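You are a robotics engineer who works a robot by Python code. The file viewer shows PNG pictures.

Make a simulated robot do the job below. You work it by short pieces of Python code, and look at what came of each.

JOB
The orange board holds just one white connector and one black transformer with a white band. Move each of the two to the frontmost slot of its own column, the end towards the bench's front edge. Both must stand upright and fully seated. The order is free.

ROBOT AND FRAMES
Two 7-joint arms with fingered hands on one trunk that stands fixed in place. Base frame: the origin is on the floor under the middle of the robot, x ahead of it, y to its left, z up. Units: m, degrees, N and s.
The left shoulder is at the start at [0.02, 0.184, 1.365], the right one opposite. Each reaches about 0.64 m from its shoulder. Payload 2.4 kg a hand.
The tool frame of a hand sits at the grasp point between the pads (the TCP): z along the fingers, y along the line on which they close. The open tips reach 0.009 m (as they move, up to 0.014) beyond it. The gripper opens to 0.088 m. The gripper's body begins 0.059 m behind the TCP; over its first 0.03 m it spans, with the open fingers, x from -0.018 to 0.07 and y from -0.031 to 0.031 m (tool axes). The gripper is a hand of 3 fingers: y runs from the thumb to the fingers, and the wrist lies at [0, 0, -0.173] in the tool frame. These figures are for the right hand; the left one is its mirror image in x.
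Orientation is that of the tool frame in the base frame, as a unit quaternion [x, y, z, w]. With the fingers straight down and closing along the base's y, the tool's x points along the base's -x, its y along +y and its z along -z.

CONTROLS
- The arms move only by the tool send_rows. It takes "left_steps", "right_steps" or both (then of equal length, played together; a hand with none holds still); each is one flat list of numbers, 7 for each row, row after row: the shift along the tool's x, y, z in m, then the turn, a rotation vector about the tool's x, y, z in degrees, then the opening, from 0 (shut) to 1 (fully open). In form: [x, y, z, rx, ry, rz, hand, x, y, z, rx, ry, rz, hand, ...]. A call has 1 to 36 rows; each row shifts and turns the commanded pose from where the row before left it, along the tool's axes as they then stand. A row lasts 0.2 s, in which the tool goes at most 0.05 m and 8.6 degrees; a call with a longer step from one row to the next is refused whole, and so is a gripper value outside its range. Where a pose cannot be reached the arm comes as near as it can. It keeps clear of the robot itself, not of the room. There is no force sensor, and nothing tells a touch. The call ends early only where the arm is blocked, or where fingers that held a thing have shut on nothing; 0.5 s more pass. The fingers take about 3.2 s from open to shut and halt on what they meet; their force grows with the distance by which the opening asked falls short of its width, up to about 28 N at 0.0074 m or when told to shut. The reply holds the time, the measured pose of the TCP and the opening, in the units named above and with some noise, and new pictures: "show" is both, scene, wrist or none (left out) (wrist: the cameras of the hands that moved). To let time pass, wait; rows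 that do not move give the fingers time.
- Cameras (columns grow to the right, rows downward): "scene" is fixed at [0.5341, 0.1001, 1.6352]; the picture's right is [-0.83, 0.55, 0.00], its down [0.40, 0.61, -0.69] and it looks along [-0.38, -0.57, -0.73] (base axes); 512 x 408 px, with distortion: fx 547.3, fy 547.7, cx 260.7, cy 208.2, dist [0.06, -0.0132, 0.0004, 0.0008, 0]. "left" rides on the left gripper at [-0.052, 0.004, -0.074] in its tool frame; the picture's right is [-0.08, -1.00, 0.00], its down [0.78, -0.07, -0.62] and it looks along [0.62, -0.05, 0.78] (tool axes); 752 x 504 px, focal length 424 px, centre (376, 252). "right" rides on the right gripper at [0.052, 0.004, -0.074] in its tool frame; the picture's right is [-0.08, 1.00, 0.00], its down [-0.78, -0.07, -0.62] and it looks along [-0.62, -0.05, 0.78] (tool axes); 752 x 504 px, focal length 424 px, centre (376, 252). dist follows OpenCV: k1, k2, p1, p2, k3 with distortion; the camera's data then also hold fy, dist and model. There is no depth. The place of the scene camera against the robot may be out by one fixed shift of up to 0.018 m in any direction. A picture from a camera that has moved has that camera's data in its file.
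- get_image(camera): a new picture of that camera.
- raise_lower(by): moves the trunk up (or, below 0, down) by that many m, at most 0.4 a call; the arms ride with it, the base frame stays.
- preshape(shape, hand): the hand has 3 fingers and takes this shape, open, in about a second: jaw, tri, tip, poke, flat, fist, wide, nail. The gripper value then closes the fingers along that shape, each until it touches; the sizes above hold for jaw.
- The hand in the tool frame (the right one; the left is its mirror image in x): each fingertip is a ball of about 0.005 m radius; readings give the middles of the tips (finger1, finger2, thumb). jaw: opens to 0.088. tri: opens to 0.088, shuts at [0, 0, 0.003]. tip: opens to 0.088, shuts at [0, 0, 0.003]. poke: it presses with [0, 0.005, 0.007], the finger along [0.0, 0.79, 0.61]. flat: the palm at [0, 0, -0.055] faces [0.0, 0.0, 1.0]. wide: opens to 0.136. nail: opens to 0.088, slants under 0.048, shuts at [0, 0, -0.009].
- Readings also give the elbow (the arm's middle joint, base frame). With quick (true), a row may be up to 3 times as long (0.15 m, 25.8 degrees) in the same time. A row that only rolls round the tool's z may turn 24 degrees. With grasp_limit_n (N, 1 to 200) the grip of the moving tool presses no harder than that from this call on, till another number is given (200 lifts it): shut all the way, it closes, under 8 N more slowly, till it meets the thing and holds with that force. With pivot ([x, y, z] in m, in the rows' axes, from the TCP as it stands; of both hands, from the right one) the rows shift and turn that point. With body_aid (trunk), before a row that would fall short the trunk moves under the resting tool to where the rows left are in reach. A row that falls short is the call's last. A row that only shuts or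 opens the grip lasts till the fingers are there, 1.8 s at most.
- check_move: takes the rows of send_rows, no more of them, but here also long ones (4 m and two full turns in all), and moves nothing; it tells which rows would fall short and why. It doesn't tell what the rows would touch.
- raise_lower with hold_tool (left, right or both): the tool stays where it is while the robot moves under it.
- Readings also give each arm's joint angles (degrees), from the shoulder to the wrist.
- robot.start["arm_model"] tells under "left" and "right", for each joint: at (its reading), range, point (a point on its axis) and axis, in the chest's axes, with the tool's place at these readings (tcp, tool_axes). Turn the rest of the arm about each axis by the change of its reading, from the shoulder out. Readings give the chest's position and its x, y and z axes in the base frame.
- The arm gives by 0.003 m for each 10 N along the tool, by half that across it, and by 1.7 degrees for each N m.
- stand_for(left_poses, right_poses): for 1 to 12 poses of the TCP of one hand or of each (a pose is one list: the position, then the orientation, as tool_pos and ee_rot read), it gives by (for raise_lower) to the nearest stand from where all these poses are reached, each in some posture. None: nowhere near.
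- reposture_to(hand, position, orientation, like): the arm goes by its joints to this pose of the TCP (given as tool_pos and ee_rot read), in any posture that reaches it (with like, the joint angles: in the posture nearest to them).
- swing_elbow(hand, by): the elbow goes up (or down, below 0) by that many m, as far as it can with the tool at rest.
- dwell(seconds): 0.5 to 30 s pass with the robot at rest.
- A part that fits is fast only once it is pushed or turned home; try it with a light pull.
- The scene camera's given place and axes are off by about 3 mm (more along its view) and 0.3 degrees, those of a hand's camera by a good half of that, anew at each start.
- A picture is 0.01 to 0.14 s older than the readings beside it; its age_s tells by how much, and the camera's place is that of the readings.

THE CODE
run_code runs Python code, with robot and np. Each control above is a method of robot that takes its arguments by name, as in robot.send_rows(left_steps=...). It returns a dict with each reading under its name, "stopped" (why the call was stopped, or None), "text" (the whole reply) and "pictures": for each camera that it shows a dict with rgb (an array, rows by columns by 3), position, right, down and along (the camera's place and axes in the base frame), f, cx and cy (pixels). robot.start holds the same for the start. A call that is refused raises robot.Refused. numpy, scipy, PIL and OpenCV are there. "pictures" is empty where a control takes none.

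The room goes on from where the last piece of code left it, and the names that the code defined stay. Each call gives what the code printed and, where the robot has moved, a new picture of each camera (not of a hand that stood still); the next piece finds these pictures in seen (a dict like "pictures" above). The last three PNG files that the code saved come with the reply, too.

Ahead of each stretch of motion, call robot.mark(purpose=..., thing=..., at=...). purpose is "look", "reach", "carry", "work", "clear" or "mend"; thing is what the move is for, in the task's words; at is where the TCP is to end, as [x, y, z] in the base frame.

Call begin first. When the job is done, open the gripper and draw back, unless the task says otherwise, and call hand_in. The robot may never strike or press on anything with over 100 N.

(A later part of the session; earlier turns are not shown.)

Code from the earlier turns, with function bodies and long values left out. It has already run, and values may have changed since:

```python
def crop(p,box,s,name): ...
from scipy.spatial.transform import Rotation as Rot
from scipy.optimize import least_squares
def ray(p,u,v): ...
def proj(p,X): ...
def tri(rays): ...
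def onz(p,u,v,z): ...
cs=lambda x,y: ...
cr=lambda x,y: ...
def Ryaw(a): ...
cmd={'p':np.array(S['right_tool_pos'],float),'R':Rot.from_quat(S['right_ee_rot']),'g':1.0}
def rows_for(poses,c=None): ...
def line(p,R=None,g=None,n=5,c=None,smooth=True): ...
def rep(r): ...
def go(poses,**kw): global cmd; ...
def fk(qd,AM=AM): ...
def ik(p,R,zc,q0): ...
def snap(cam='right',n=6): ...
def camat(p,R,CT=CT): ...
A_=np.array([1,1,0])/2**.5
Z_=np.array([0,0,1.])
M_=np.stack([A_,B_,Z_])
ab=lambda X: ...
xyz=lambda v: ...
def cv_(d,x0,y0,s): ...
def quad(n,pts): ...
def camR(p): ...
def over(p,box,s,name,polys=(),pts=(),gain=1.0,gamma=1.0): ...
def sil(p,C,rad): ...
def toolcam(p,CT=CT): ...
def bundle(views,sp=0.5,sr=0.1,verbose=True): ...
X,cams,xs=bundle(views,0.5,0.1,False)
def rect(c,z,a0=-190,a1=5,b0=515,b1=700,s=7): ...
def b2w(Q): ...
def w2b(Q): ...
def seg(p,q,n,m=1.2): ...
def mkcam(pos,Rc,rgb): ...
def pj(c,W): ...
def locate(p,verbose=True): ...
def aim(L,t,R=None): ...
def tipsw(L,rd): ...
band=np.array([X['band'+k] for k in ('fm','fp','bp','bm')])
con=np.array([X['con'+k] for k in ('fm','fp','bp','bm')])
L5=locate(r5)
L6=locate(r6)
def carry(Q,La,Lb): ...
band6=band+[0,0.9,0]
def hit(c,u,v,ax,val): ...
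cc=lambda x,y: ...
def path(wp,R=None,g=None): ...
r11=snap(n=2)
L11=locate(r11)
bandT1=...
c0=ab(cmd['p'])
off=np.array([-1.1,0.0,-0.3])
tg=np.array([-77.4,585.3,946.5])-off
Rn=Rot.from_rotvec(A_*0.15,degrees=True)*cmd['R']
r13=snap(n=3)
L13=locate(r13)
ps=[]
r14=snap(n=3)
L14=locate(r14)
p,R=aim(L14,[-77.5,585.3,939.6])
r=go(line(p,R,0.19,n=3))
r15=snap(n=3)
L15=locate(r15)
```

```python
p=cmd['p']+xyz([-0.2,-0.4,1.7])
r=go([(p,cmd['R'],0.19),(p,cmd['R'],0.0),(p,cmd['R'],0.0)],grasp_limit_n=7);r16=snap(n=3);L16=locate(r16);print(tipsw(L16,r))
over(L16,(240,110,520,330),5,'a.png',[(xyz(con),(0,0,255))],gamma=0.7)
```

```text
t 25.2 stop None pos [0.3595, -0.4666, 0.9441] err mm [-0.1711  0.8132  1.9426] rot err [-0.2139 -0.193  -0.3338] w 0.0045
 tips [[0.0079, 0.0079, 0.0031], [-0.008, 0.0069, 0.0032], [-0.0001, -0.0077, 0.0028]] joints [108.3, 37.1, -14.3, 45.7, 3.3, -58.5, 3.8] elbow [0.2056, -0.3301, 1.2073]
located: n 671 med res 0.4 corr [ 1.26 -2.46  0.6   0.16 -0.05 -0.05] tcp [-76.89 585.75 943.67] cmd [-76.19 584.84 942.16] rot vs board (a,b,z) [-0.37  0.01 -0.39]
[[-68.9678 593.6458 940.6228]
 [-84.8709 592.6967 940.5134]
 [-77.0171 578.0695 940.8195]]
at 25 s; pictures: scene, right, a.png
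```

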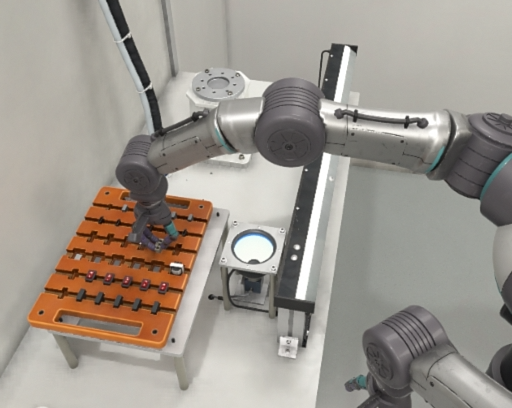

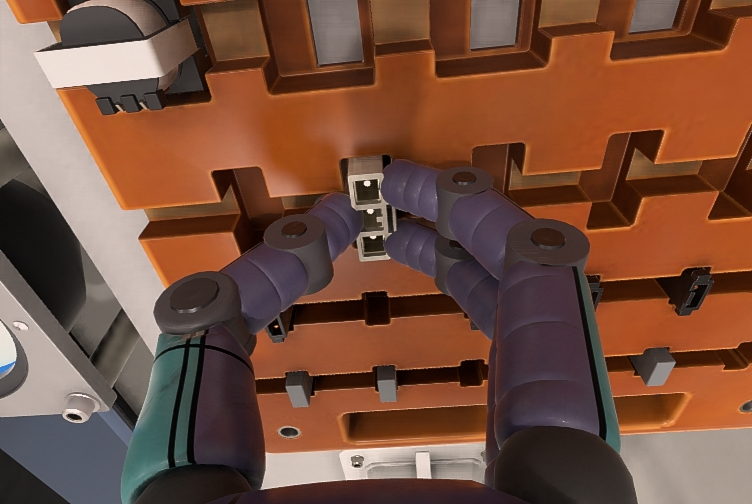

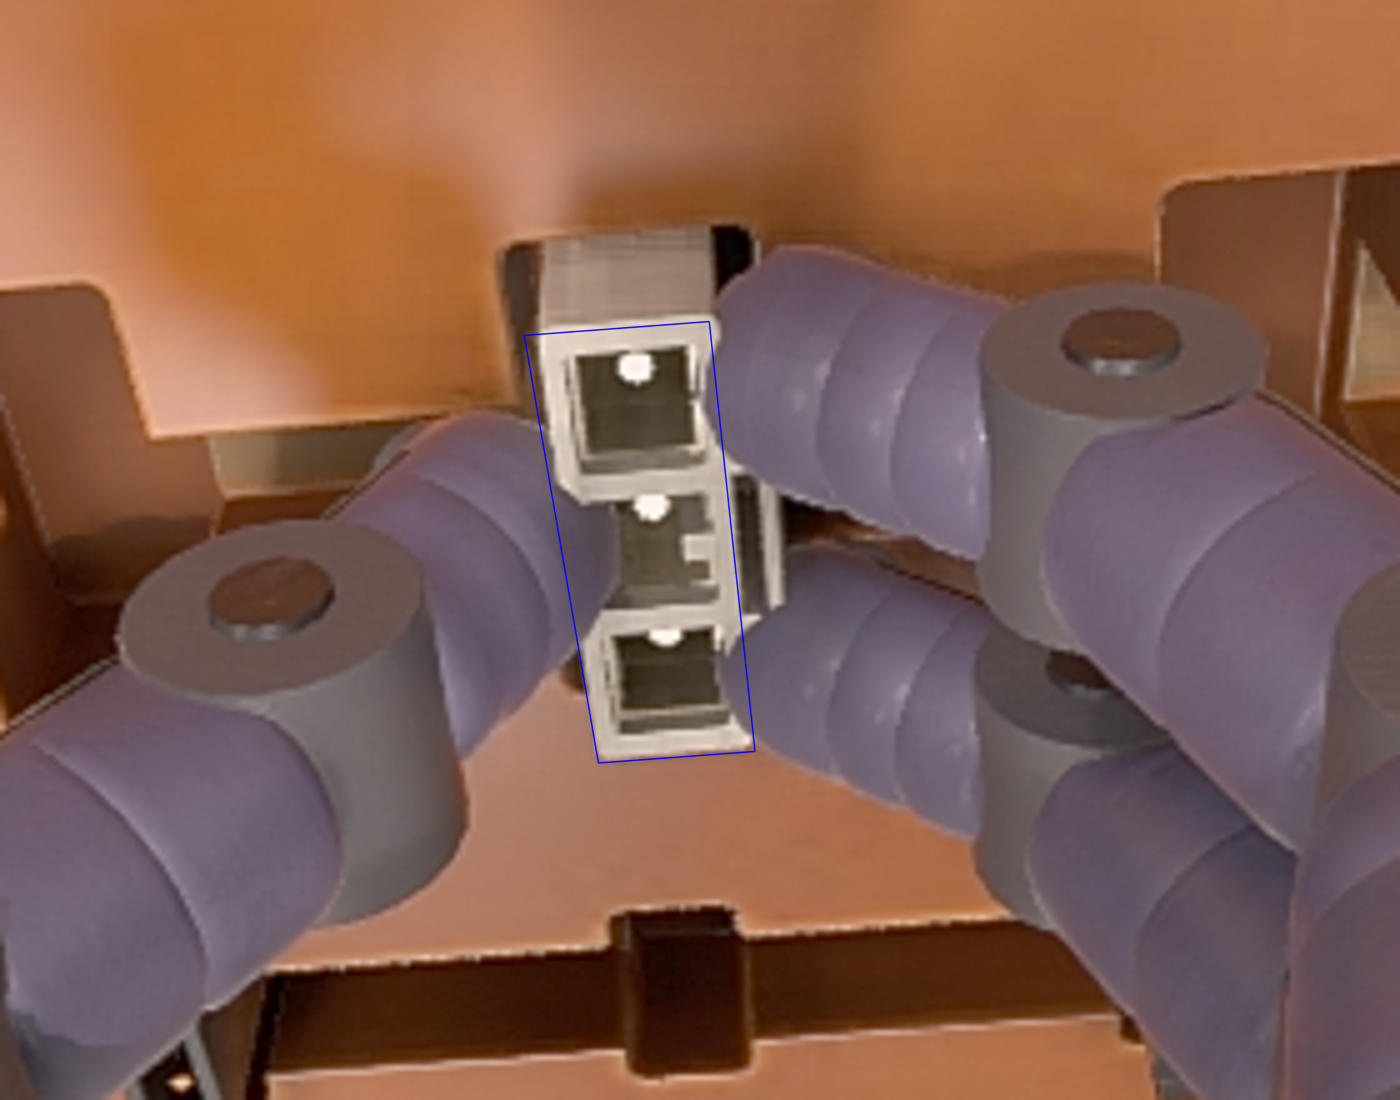

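```python
robot.mark(purpose='carry',thing='white connector',at=[float(x) for x in xyz([-77.8,556.0,943.6])])
c0=ab(cmd['p'])
r=go(path([c0+[0.2,0.3,2.5],c0+[0.5,0.6,6],c0+[0.7,0.8,10]]));r17=snap(n=3);L17=locate(r17)
con16=con+[0.1,0.3,0]
over(L17,(240,110,520,330),5,'a.png',[(xyz(carry(con16,L16,L17)),(0,0,255))],gamma=0.7)
```

```text
t 26.4 stop None pos [0.3594, -0.4668, 0.9509] err mm [-1.3318  0.6839 -1.2574] rot err [ 0.103  -0.0603 -0.3341] w 0.0052
 tips [[0.0079, 0.0079, 0.0031], [-0.008, 0.0069, 0.0032], [0.0005, -0.0072, 0.0017]] joints [109.8, 36.9, -15.0, 46.3, 3.0, -59.4, 4.1] elbow [0.2043, -0.3348, 1.2158]
located: n 690 med res 0.3 corr [ 1.03 -1.85  0.54  0.18 -0.14 -0.03] tcp [-76.15 585.24 950.75] cmd [-75.49 585.64 952.16] rot vs board (a,b,z) [ 0.01 -0.01 -0.45]
at 26 s; pictures: scene, right, a.png
```

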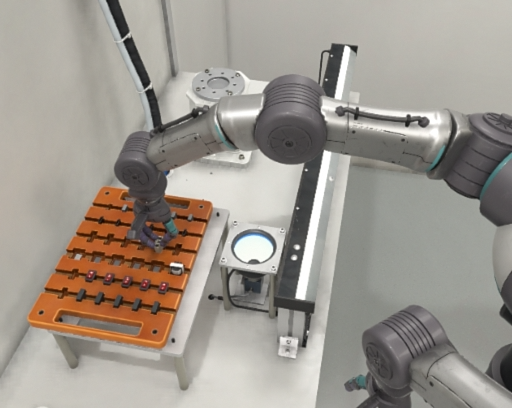

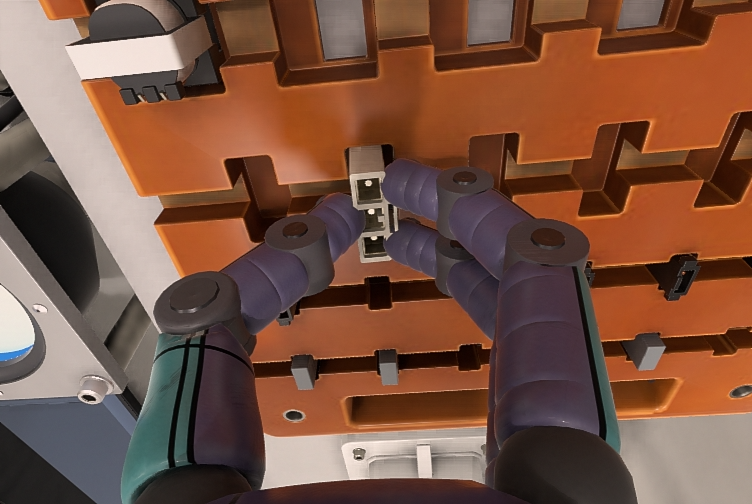

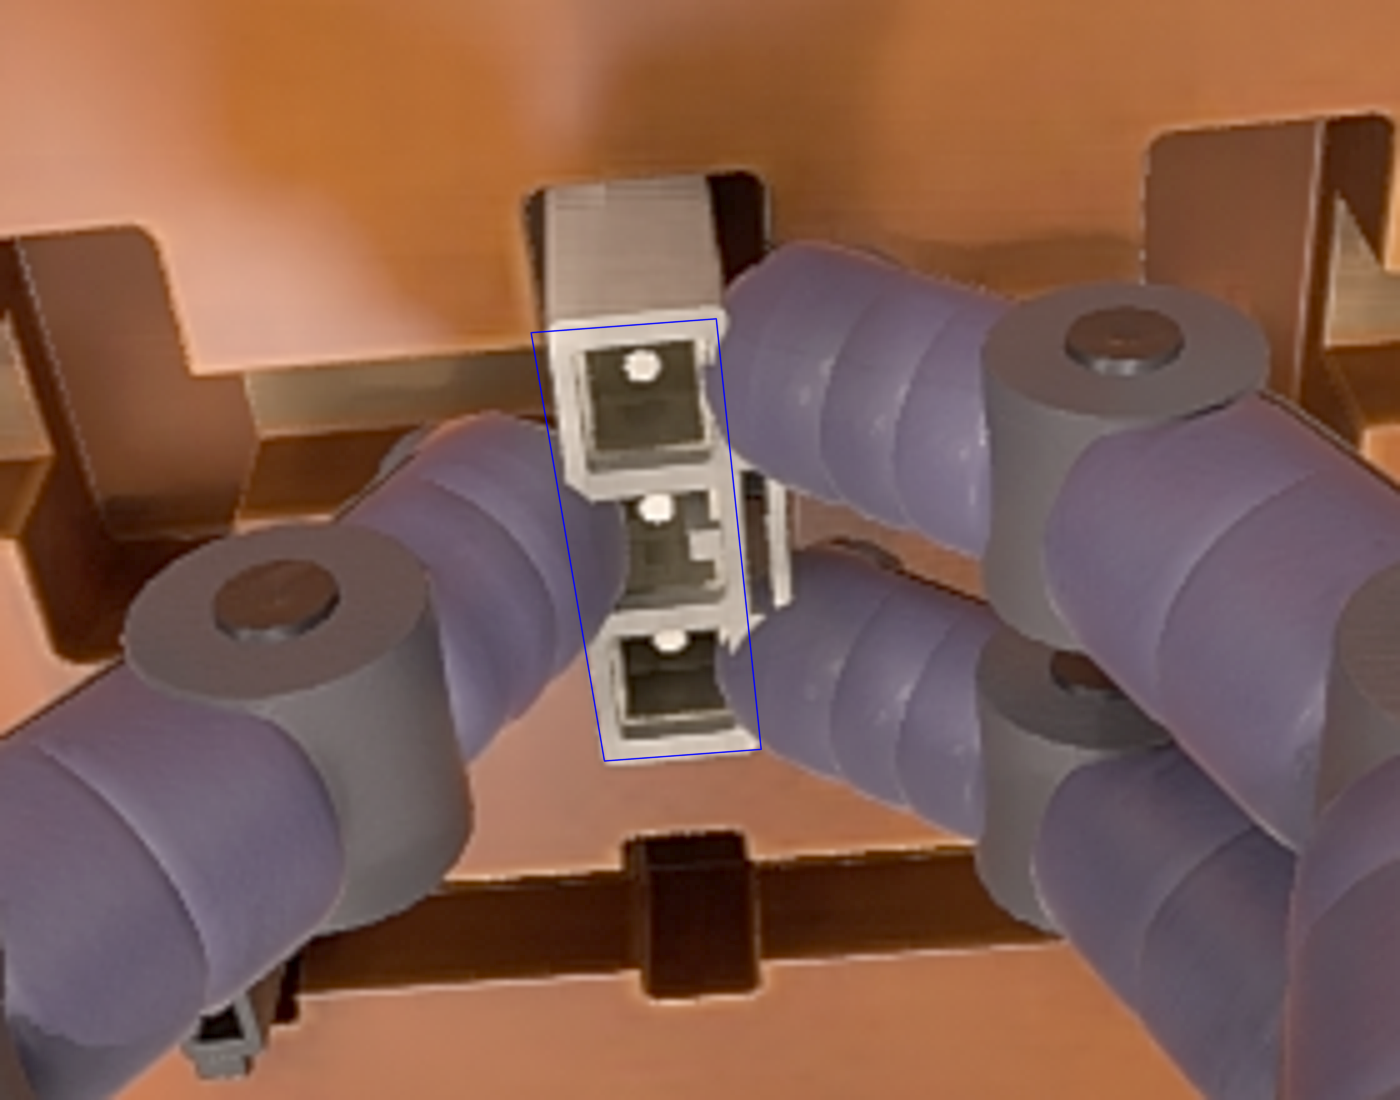

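```python
c0=ab(cmd['p'])
r=go(path([c0+[-0.7,0,3],c0+[-0.9,0,7.5],c0+[-0.9,0,11.5]]));r18=snap(n=3);L18=locate(r18)
over(L18,(300,110,450,290),8,'a.png',[(xyz(carry(con16,L16,L18)),(0,0,255)),(xyz(carry(con16-[0,0,19.7],L16,L18)),(0,255,0))],gamma=0.8)
```

```text
t 27.6 stop None pos [0.3578, -0.4667, 0.9611] err mm [-2.2954  1.4203 -2.5574] rot err [ 0.103  -0.0603 -0.3341] w 0.0046
 tips [[0.0079, 0.0079, 0.0031], [-0.0082, 0.008, 0.0039], [0.0005, -0.0072, 0.0017]] joints [112.3, 36.8, -16.1, 47.2, 2.4, -60.4, 4.0] elbow [0.202, -0.3351, 1.225]
located: n 730 med res 0.3 corr [ 0.21 -0.67  0.94  0.13 -0.09 -0.09] tcp [-78.07 585.63 962.64] cmd [-76.39 585.64 963.66] rot vs board (a,b,z) [-0.01  0.   -0.45]
at 28 s; pictures: scene, right, a.png
```

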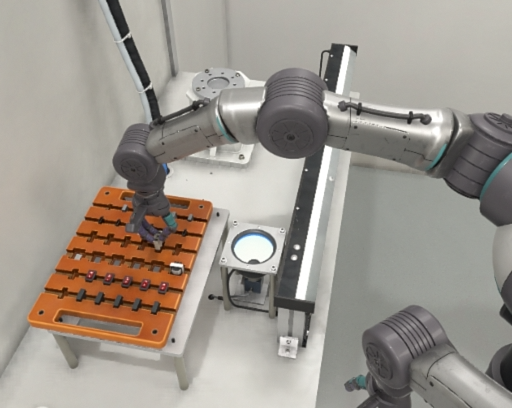

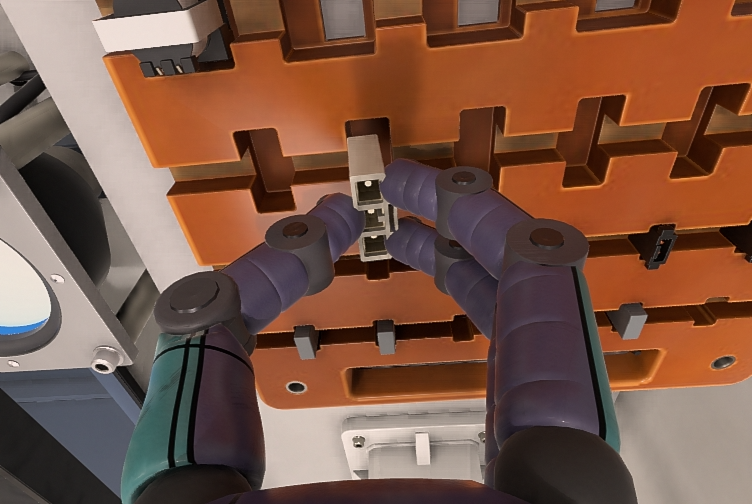

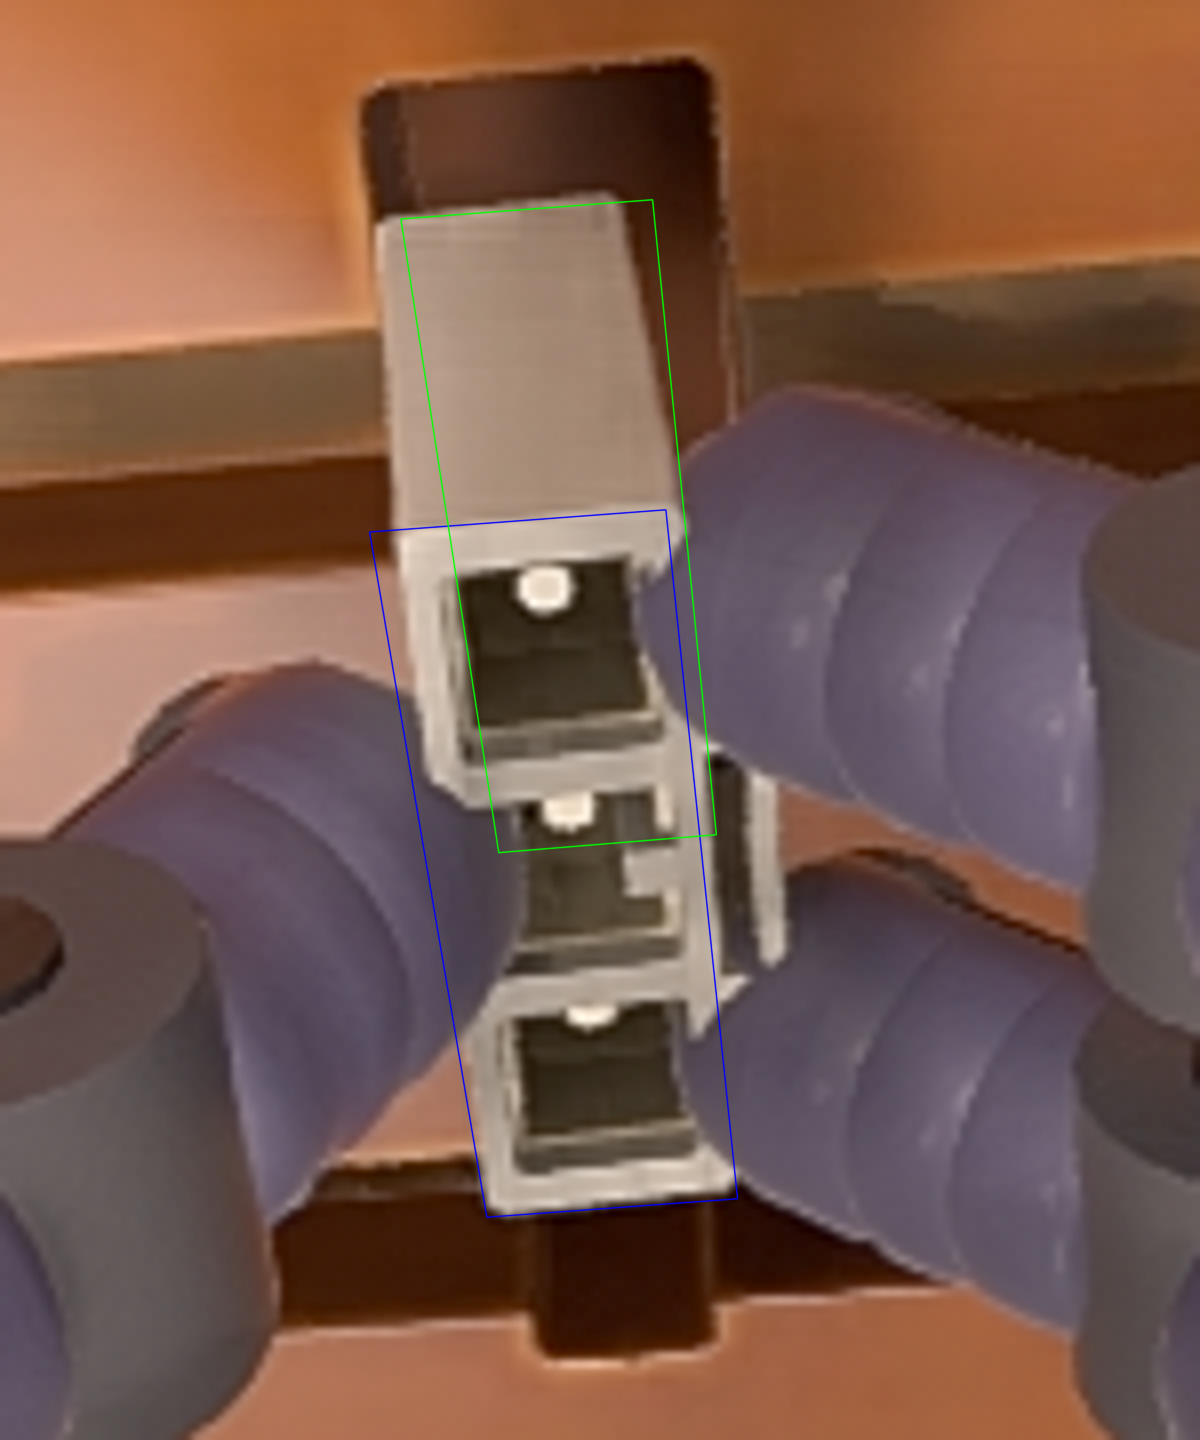

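```python
CL,CW,CH=22.9,7.45,19.7
CM={'tfp':(CL/2,-CW/2,0),'tbp':(CL/2,CW/2,0),'tfm':(-CL/2,-CW/2,0),'tbm':(-CL/2,CW/2,0),'bfp':(CL/2,-CW/2,-CH),'bbp':(CL/2,CW/2,-CH),'bfm':(-CL/2,-CW/2,-CH),'bbm':(-CL/2,CW/2,-CH)}
def cpts(x,keys): return x[:3]+ab(Rot.from_rotvec(x[3:]@M_,degrees=True).apply(xyz([CM[k] for k in keys])))
def fitcon(L,obs,x0):
    ks=list(obs);U=np.array([obs[k] for k in ks])
    s=least_squares(lambda x:np.r_[(pj(L,xyz(cpts(x,ks)))-U).ravel()/0.4,(x[2]-x0[2])/0.5],np.r_[x0,0,0,0.5])
    print('pose',s.x.round(2),'res',np.abs(s.fun).max().round(2));return s.x
ob=cv_(dict(tfp=(394,530),tbp=(684,503),tfm=(488,1217),tbm=(738,1193),bfp=(376,219),bbp=(619,193)),300,110,8)
x18=fitcon(L18,ob,carry(con16,L16,L18).mean(0))
BK=['bfp','bbp','bbm','bfm'];TK=['tfp','tbp','tbm','tfm']
print(w2b(cpts(x18,BK)),w2b(cpts(x18,TK)))
over(L18,(300,110,450,290),8,'a.png',[(xyz(cpts(x18,TK)),(0,0,255)),(xyz(cpts(x18,BK)),(0,255,0))],gamma=0.8)
```

```text
pose [-78.02 584.87 958.57   4.46   0.18  -0.26] res 0.95
[[-66.6856 579.4174 939.2498]
 [-66.7921 586.8444 938.6706]
 [-89.6907 586.5107 938.603 ]
 [-89.5842 579.0837 939.1822]] [[-66.7659 580.9479 958.8901]
 [-66.8724 588.375  958.3109]
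 [-89.771  588.0413 958.2433]
 [-89.6645 580.6142 958.8225]]
at 28 s; pictures: a.png
```

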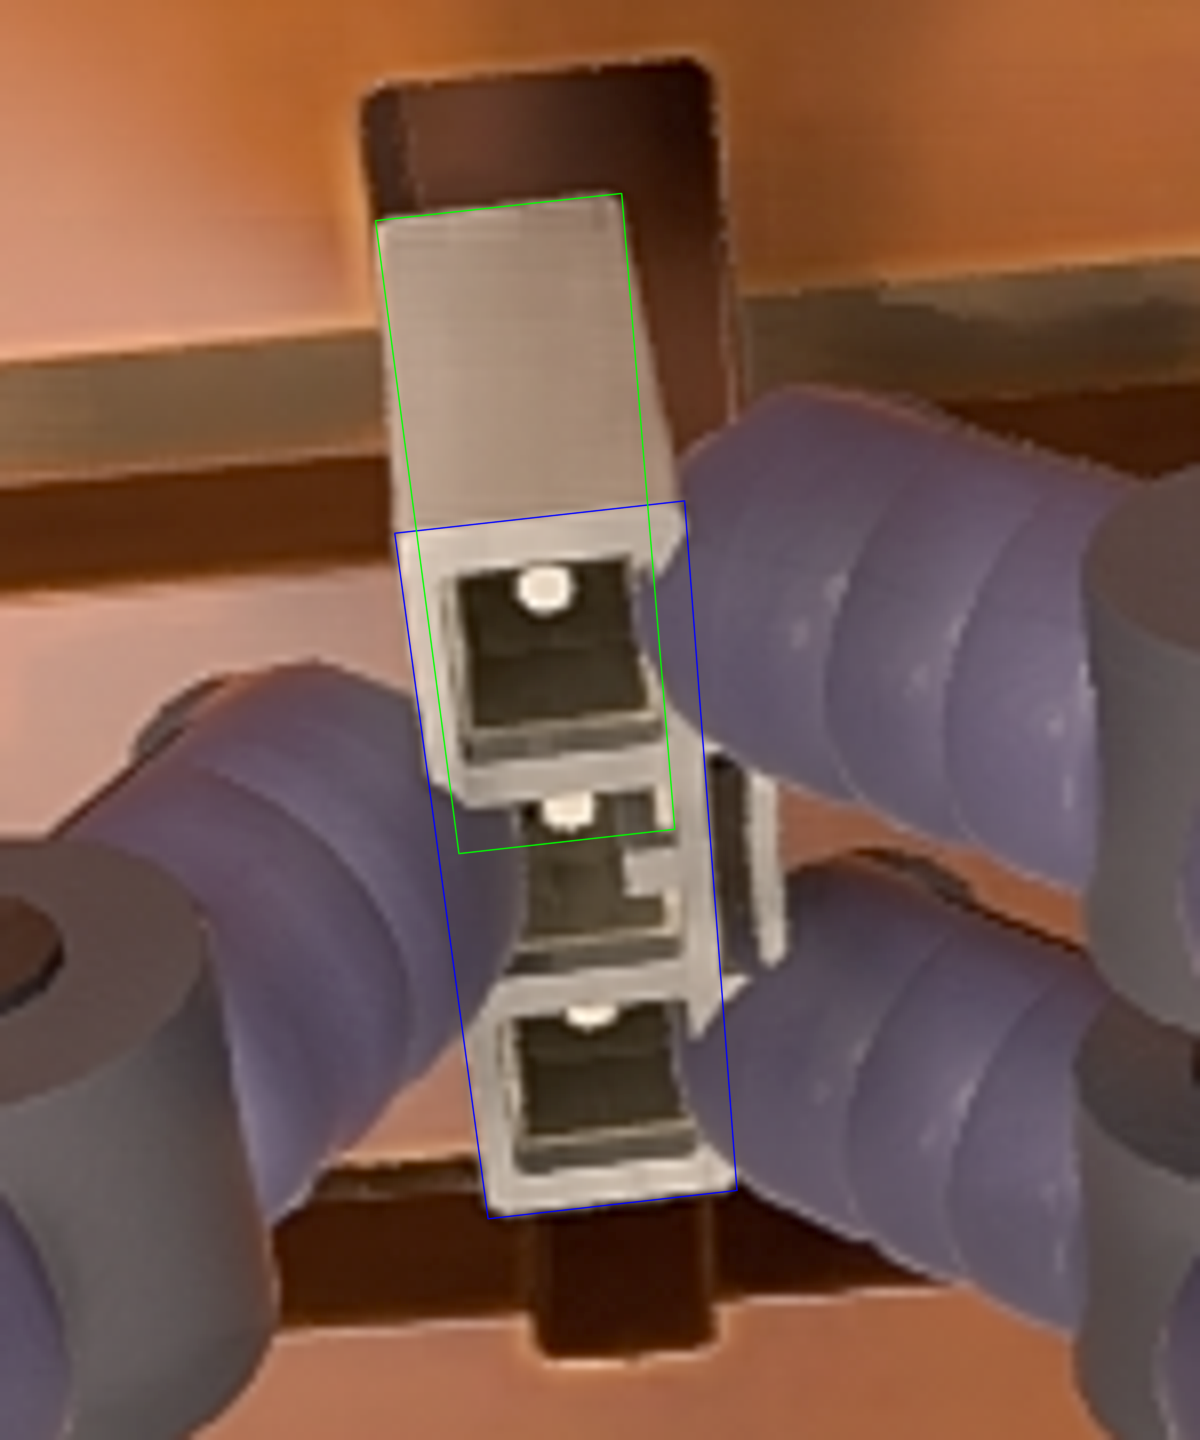

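```python
dR=Rot.from_rotvec(Z_*0.8,degrees=True)*Rot.from_rotvec(-A_*4.2,degrees=True)
bc=cpts(x18,BK).mean(0)
tcp_t=b2w([-78.1,554.6,934.2])-ab(dR.apply(xyz(bc-L18['tcp'])))
c0=ab(cmd['p']);tg=c0+(tcp_t-L18['tcp'])-[0.7,-0.2,-0.2];print(tcp_t,tg)
ps=[]
for s,z in ((0.12,c0[2]+0.3),(0.38,c0[2]+0.5),(0.66,c0[2]+0.3),(0.88,c0[2]-0.6),(0.99,c0[2]-2.4),(1,tg[2])):
    w=c0+(tg-c0)*s;w[2]=z;ps.append((xyz(w),Rot.from_rotvec(dR.as_rotvec()*s)*cmd['R'],0.0))
r=go(ps);r19=snap(n=3);L19=locate(r19)
print(w2b(carry(cpts(x18,BK),L18,L19)).mean(0),w2b(carry(cpts(x18,TK),L18,L19)).mean(0))
over(L19,(300,110,450,290),8,'a.png',[(xyz(carry(cpts(x18,TK),L18,L19)),(0,0,255)),(xyz(carry(cpts(x18,BK),L18,L19)),(0,255,0))],gamma=0.8)
```

```text
[-78.2614 555.5245 958.0209] [-77.2769 555.7327 959.2347]
t 29.0 stop None pos [0.3371, -0.4456, 0.9582] err mm [-1.2194  2.0054 -1.0347] rot err [ 0.1001  0.1977 -0.2142] w 0.0046
 tips [[0.0079, 0.0079, 0.0031], [-0.0082, 0.008, 0.0039], [0.0005, -0.0072, 0.0017]] joints [125.4, 33.5, -21.9, 73.2, -0.1, -41.6, 4.6] elbow [0.1922, -0.3259, 1.2691]
located: n 630 med res 0.3 corr [ 0.63 -1.53 -0.3   0.04 -0.1   0.05] tcp [-78.29 554.75 958.43] cmd [-77.28 555.73 959.23] rot vs board (a,b,z) [-4.06 -0.    0.56]
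[-78.151  553.7628 934.6131] [-78.1965 553.9055 954.3126]
at 29 s; pictures: scene, right, a.png
```

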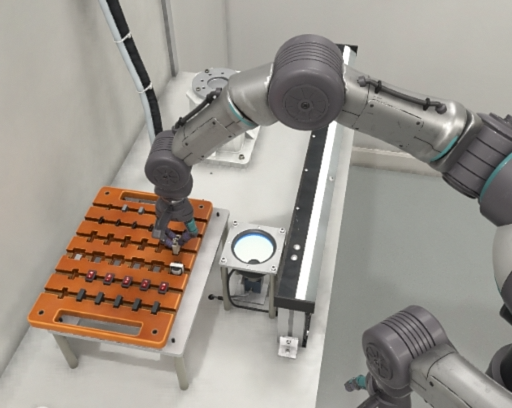

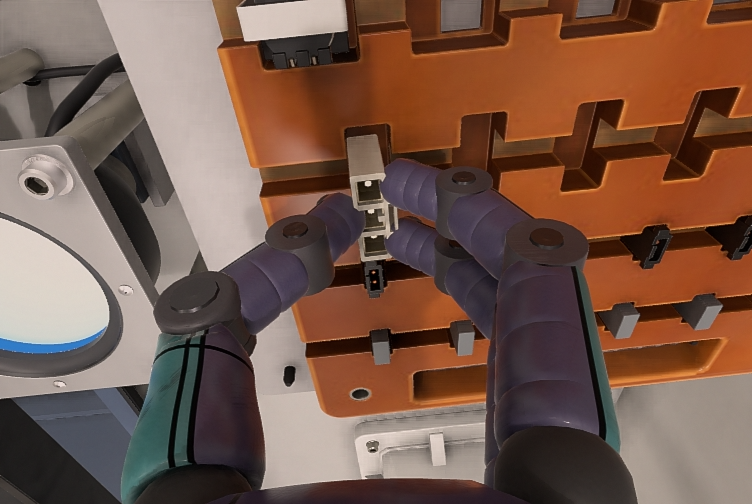

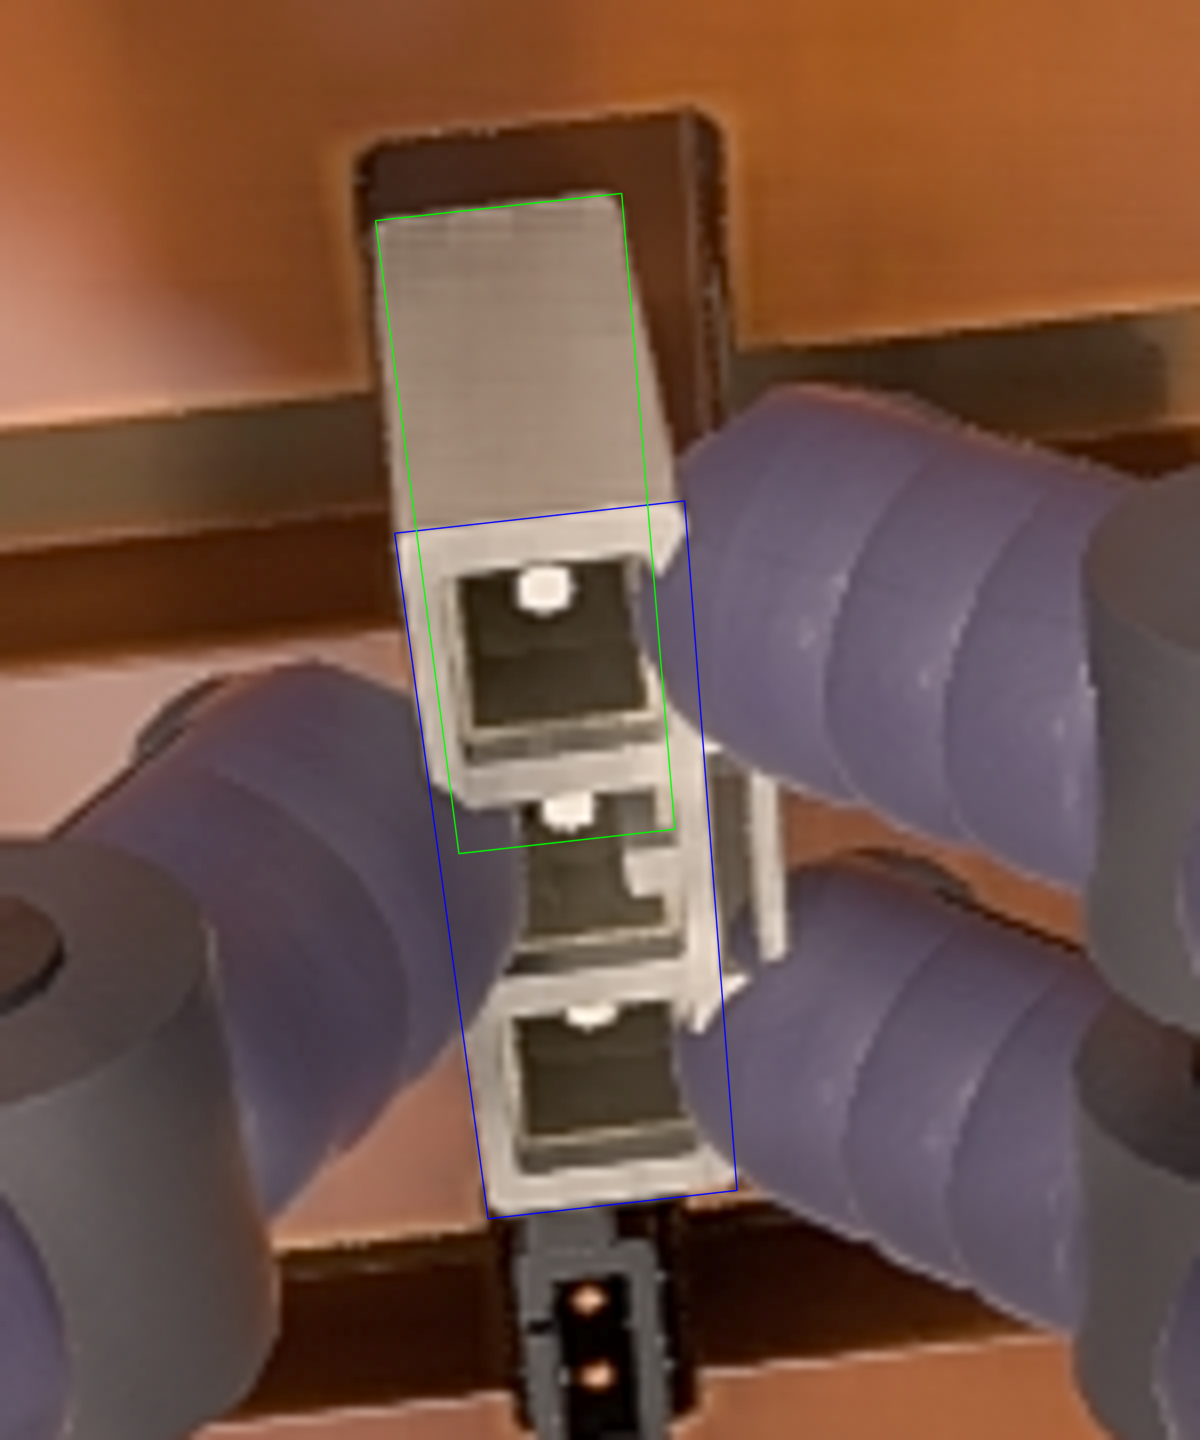

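```python
c0=ab(cmd['p'])
r=go(path([c0+[0.1,0.5,-1.5],c0+[0.1,0.5,-4.5],c0+[0.1,0.5,-7.5]]));r20=snap(n=3);L20=locate(r20)
print(w2b(carry(cpts(x18,BK),L18,L20)).mean(0),w2b(carry(cpts(x18,TK),L18,L20)).mean(0))
over(L20,(300,110,450,290),8,'a.png',[(xyz(carry(cpts(x18,TK),L18,L20)),(0,0,255)),(xyz(carry(cpts(x18,BK),L18,L20)),(0,255,0))],gamma=0.8)
```

```text
t 29.9 stop None pos [0.3382, -0.4476, 0.95] err mm [-0.5437  0.2882 -1.7347] rot err [ 0.1017  0.1937 -0.3196] w 0.0038
 tips [[0.0079, 0.0079, 0.0031], [-0.0081, 0.0073, 0.0028], [0.0, -0.0067, 0.003]] joints [123.4, 34.1, -20.9, 71.8, 0.2, -41.3, 4.5] elbow [0.1932, -0.3259, 1.2598]
located: n 586 med res 0.29 corr [ 0.34 -2.    0.38  0.09 -0.13  0.04] tcp [-78.29 556.78 950.29] cmd [-77.18 556.23 951.73] rot vs board (a,b,z) [-4.08 -0.08  0.52]
[-78.2039 555.7948 926.4669] [-78.2227 555.9319 946.1664]
at 30 s; pictures: scene, right, a.png
```

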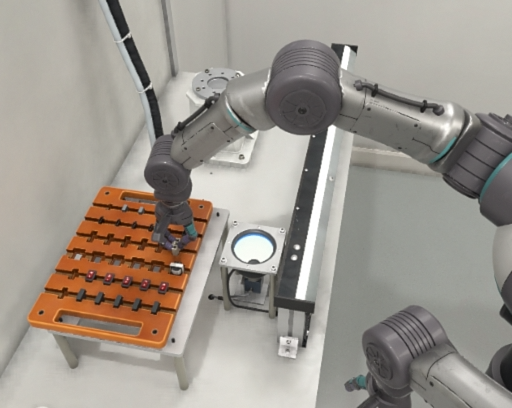

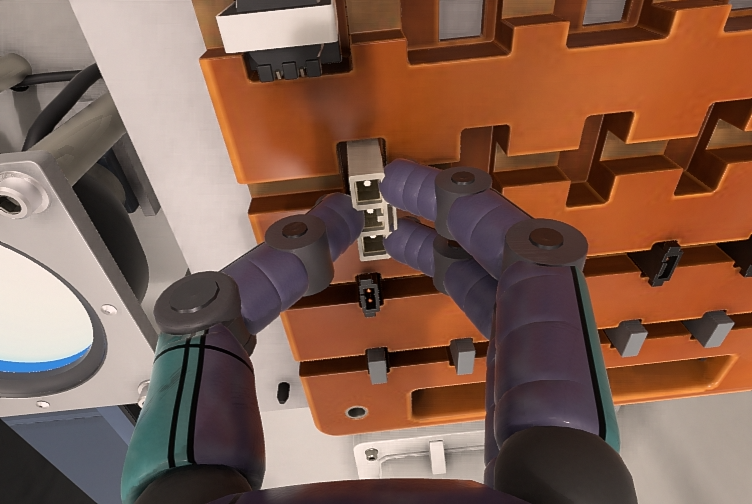

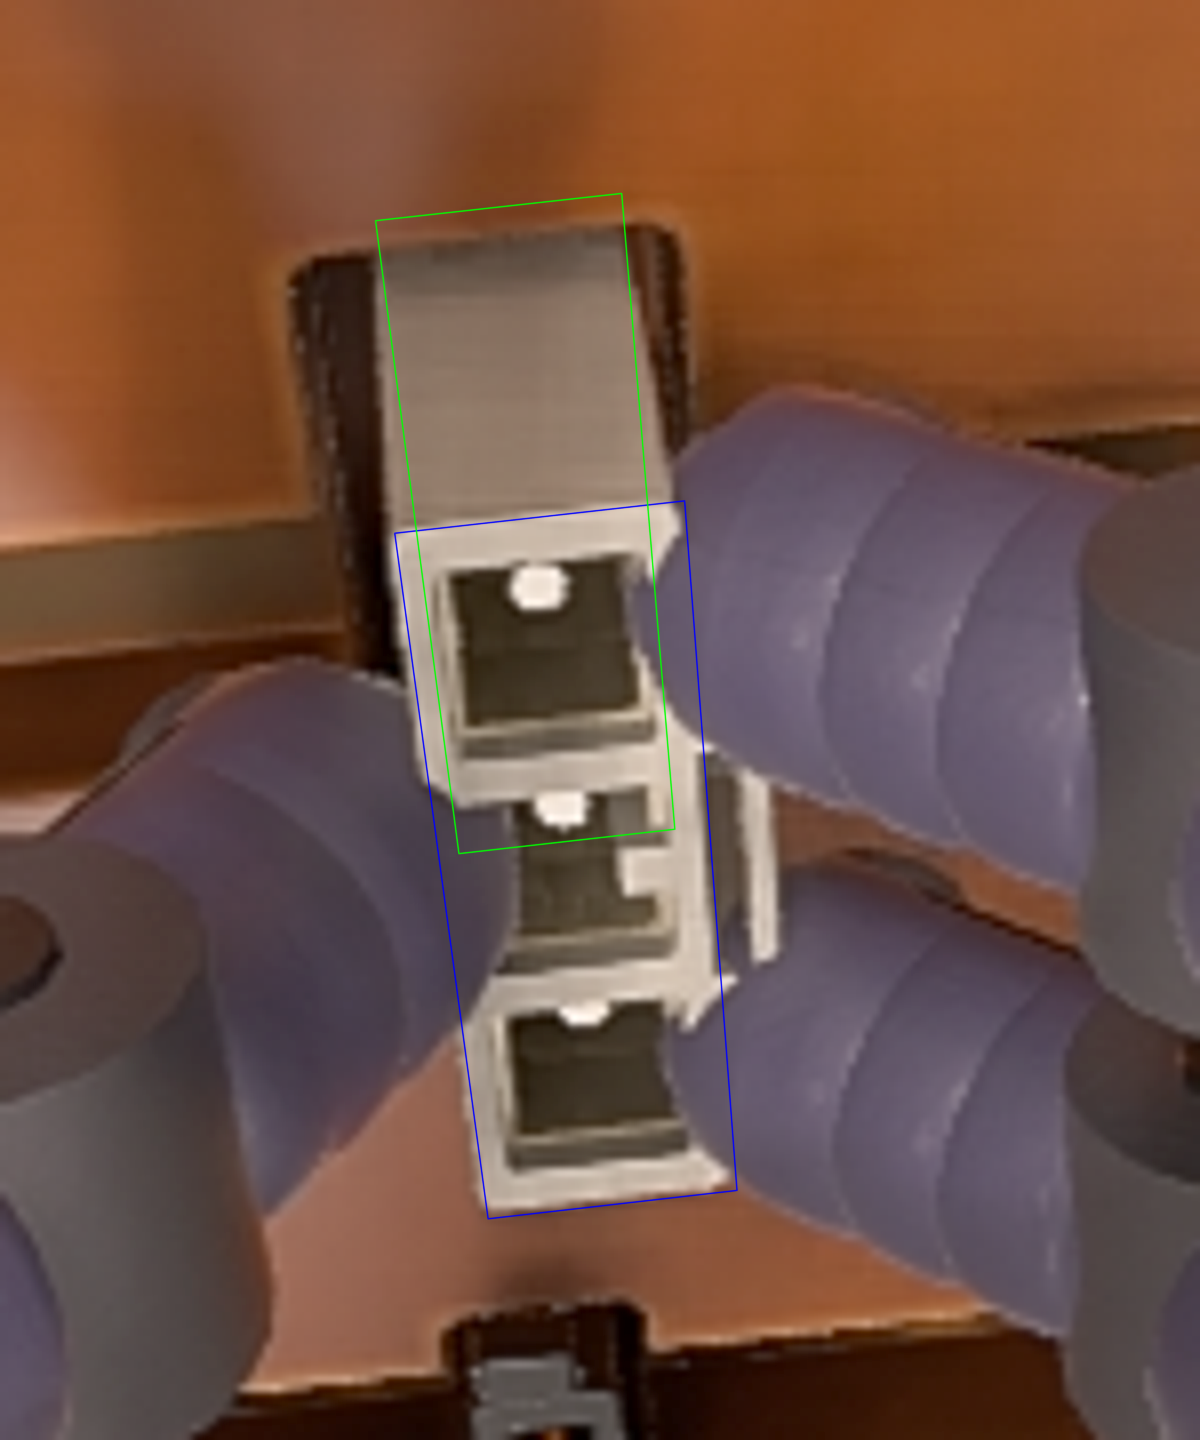

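```python
c0=ab(cmd['p'])
r=go(path([c0+[0,-0.8,-2],c0+[0,-0.9,-5],c0+[0,-0.9,-7.6]]));r21=snap(n=3);L21=locate(r21)
print(w2b(carry(cpts(x18,BK),L18,L21)).mean(0),w2b(carry(cpts(x18,TK),L18,L21)).mean(0))
over(L21,(300,110,450,290),8,'a.png',[(xyz(carry(cpts(x18,TK),L18,L21)),(0,0,255))],gamma=0.8)
```

```text
t 30.8 stop None pos [0.3364, -0.4474, 0.9453] err mm [-1.7073 -0.1482  1.1653] rot err [ 0.1862 -0.0144 -0.1613] w 0.0042
 tips [[0.0079, 0.0079, 0.0031], [-0.0076, 0.0072, 0.0044], [-0.0004, -0.0071, 0.0021]] joints [122.5, 34.4, -20.5, 72.1, 0.3, -40.1, 4.3] elbow [0.1946, -0.3257, 1.2577]
located: n 564 med res 0.3 corr [ 0.3  -0.94  0.26  0.04  0.01 -0.03] tcp [-79.14 555.03 944.33] cmd [-77.18 555.33 944.13] rot vs board (a,b,z) [-4.2  -0.04  0.6 ]
[-79.0181 554.0868 920.5109] [-79.0499 554.1812 940.2107]
at 31 s; pictures: scene, right, a.png
```

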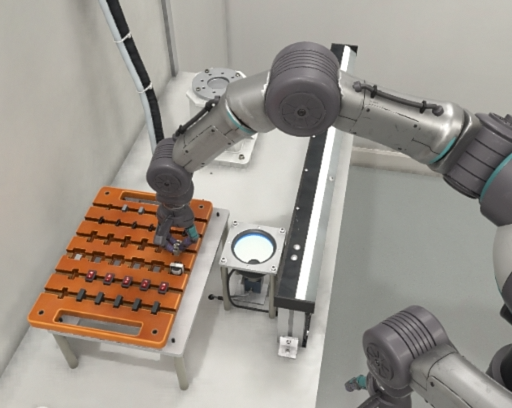

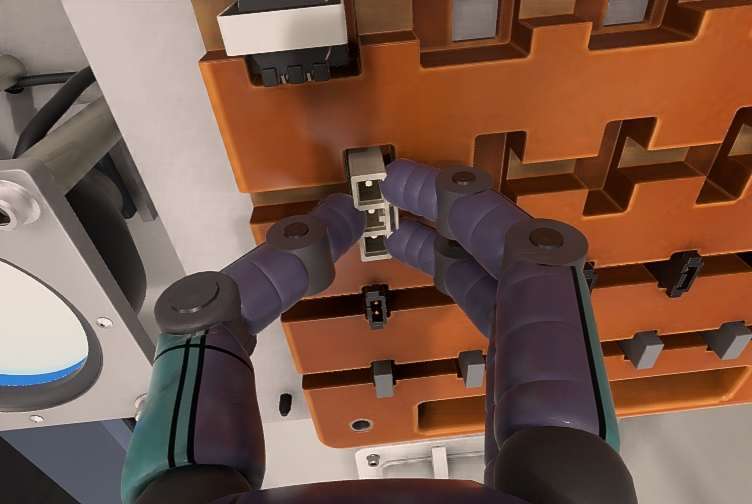

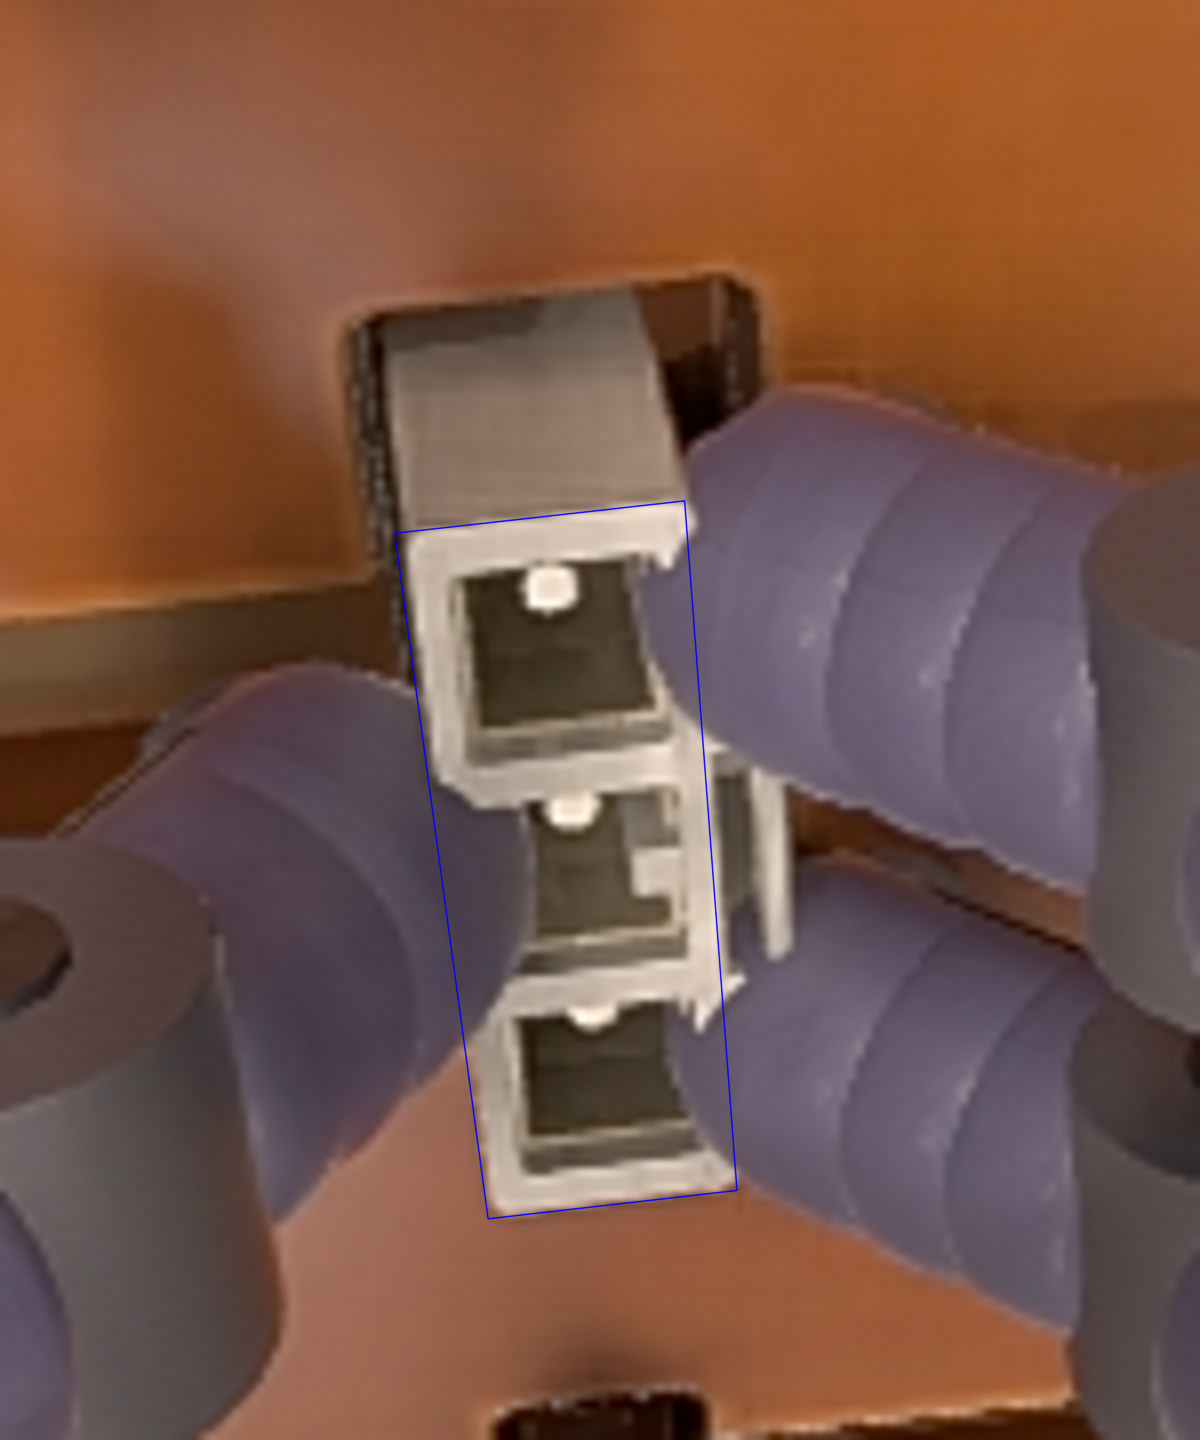

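```python
robot.mark(purpose='work',thing='white connector',at=[float(x) for x in xyz([-78.5,555.3,943.2])])
c0=ab(cmd['p'])
r=go(path([c0+[0.5,0.2,-1.0],c0+[0.5,0.2,-1.6]]));r22=snap(n=3);L22=locate(r22)
print(w2b(carry(cpts(x18,BK),L18,L22)).mean(0),w2b(carry(cpts(x18,TK),L18,L22)).mean(0))
over(L22,(300,110,450,290),8,'a.png',[(xyz(carry(cpts(x18,TK),L18,L22)),(0,0,255))],gamma=0.8)
```

```text
t 31.6 stop None pos [0.3362, -0.4471, 0.9449] err mm [-2.4022 -0.0603  2.3653] rot err [ 0.2054  0.2427 -0.2127] w 0.0045
 tips [[0.0079, 0.0079, 0.0031], [-0.008, 0.0077, 0.0045], [-0.0004, -0.0071, 0.0021]] joints [122.4, 34.4, -20.4, 72.0, 0.3, -40.2, 4.4] elbow [0.1946, -0.3257, 1.2577]
located: n 559 med res 0.3 corr [ 0.28 -0.87  0.17  0.02  0.01 -0.02] tcp [-79.11 554.72 943.89] cmd [-76.68 555.53 942.53] rot vs board (a,b,z) [-4.17 -0.1   0.61]
[-79.0084 553.7694 920.0743] [-79.0201 553.8749 939.774 ]
at 32 s; pictures: scene, a.png
```

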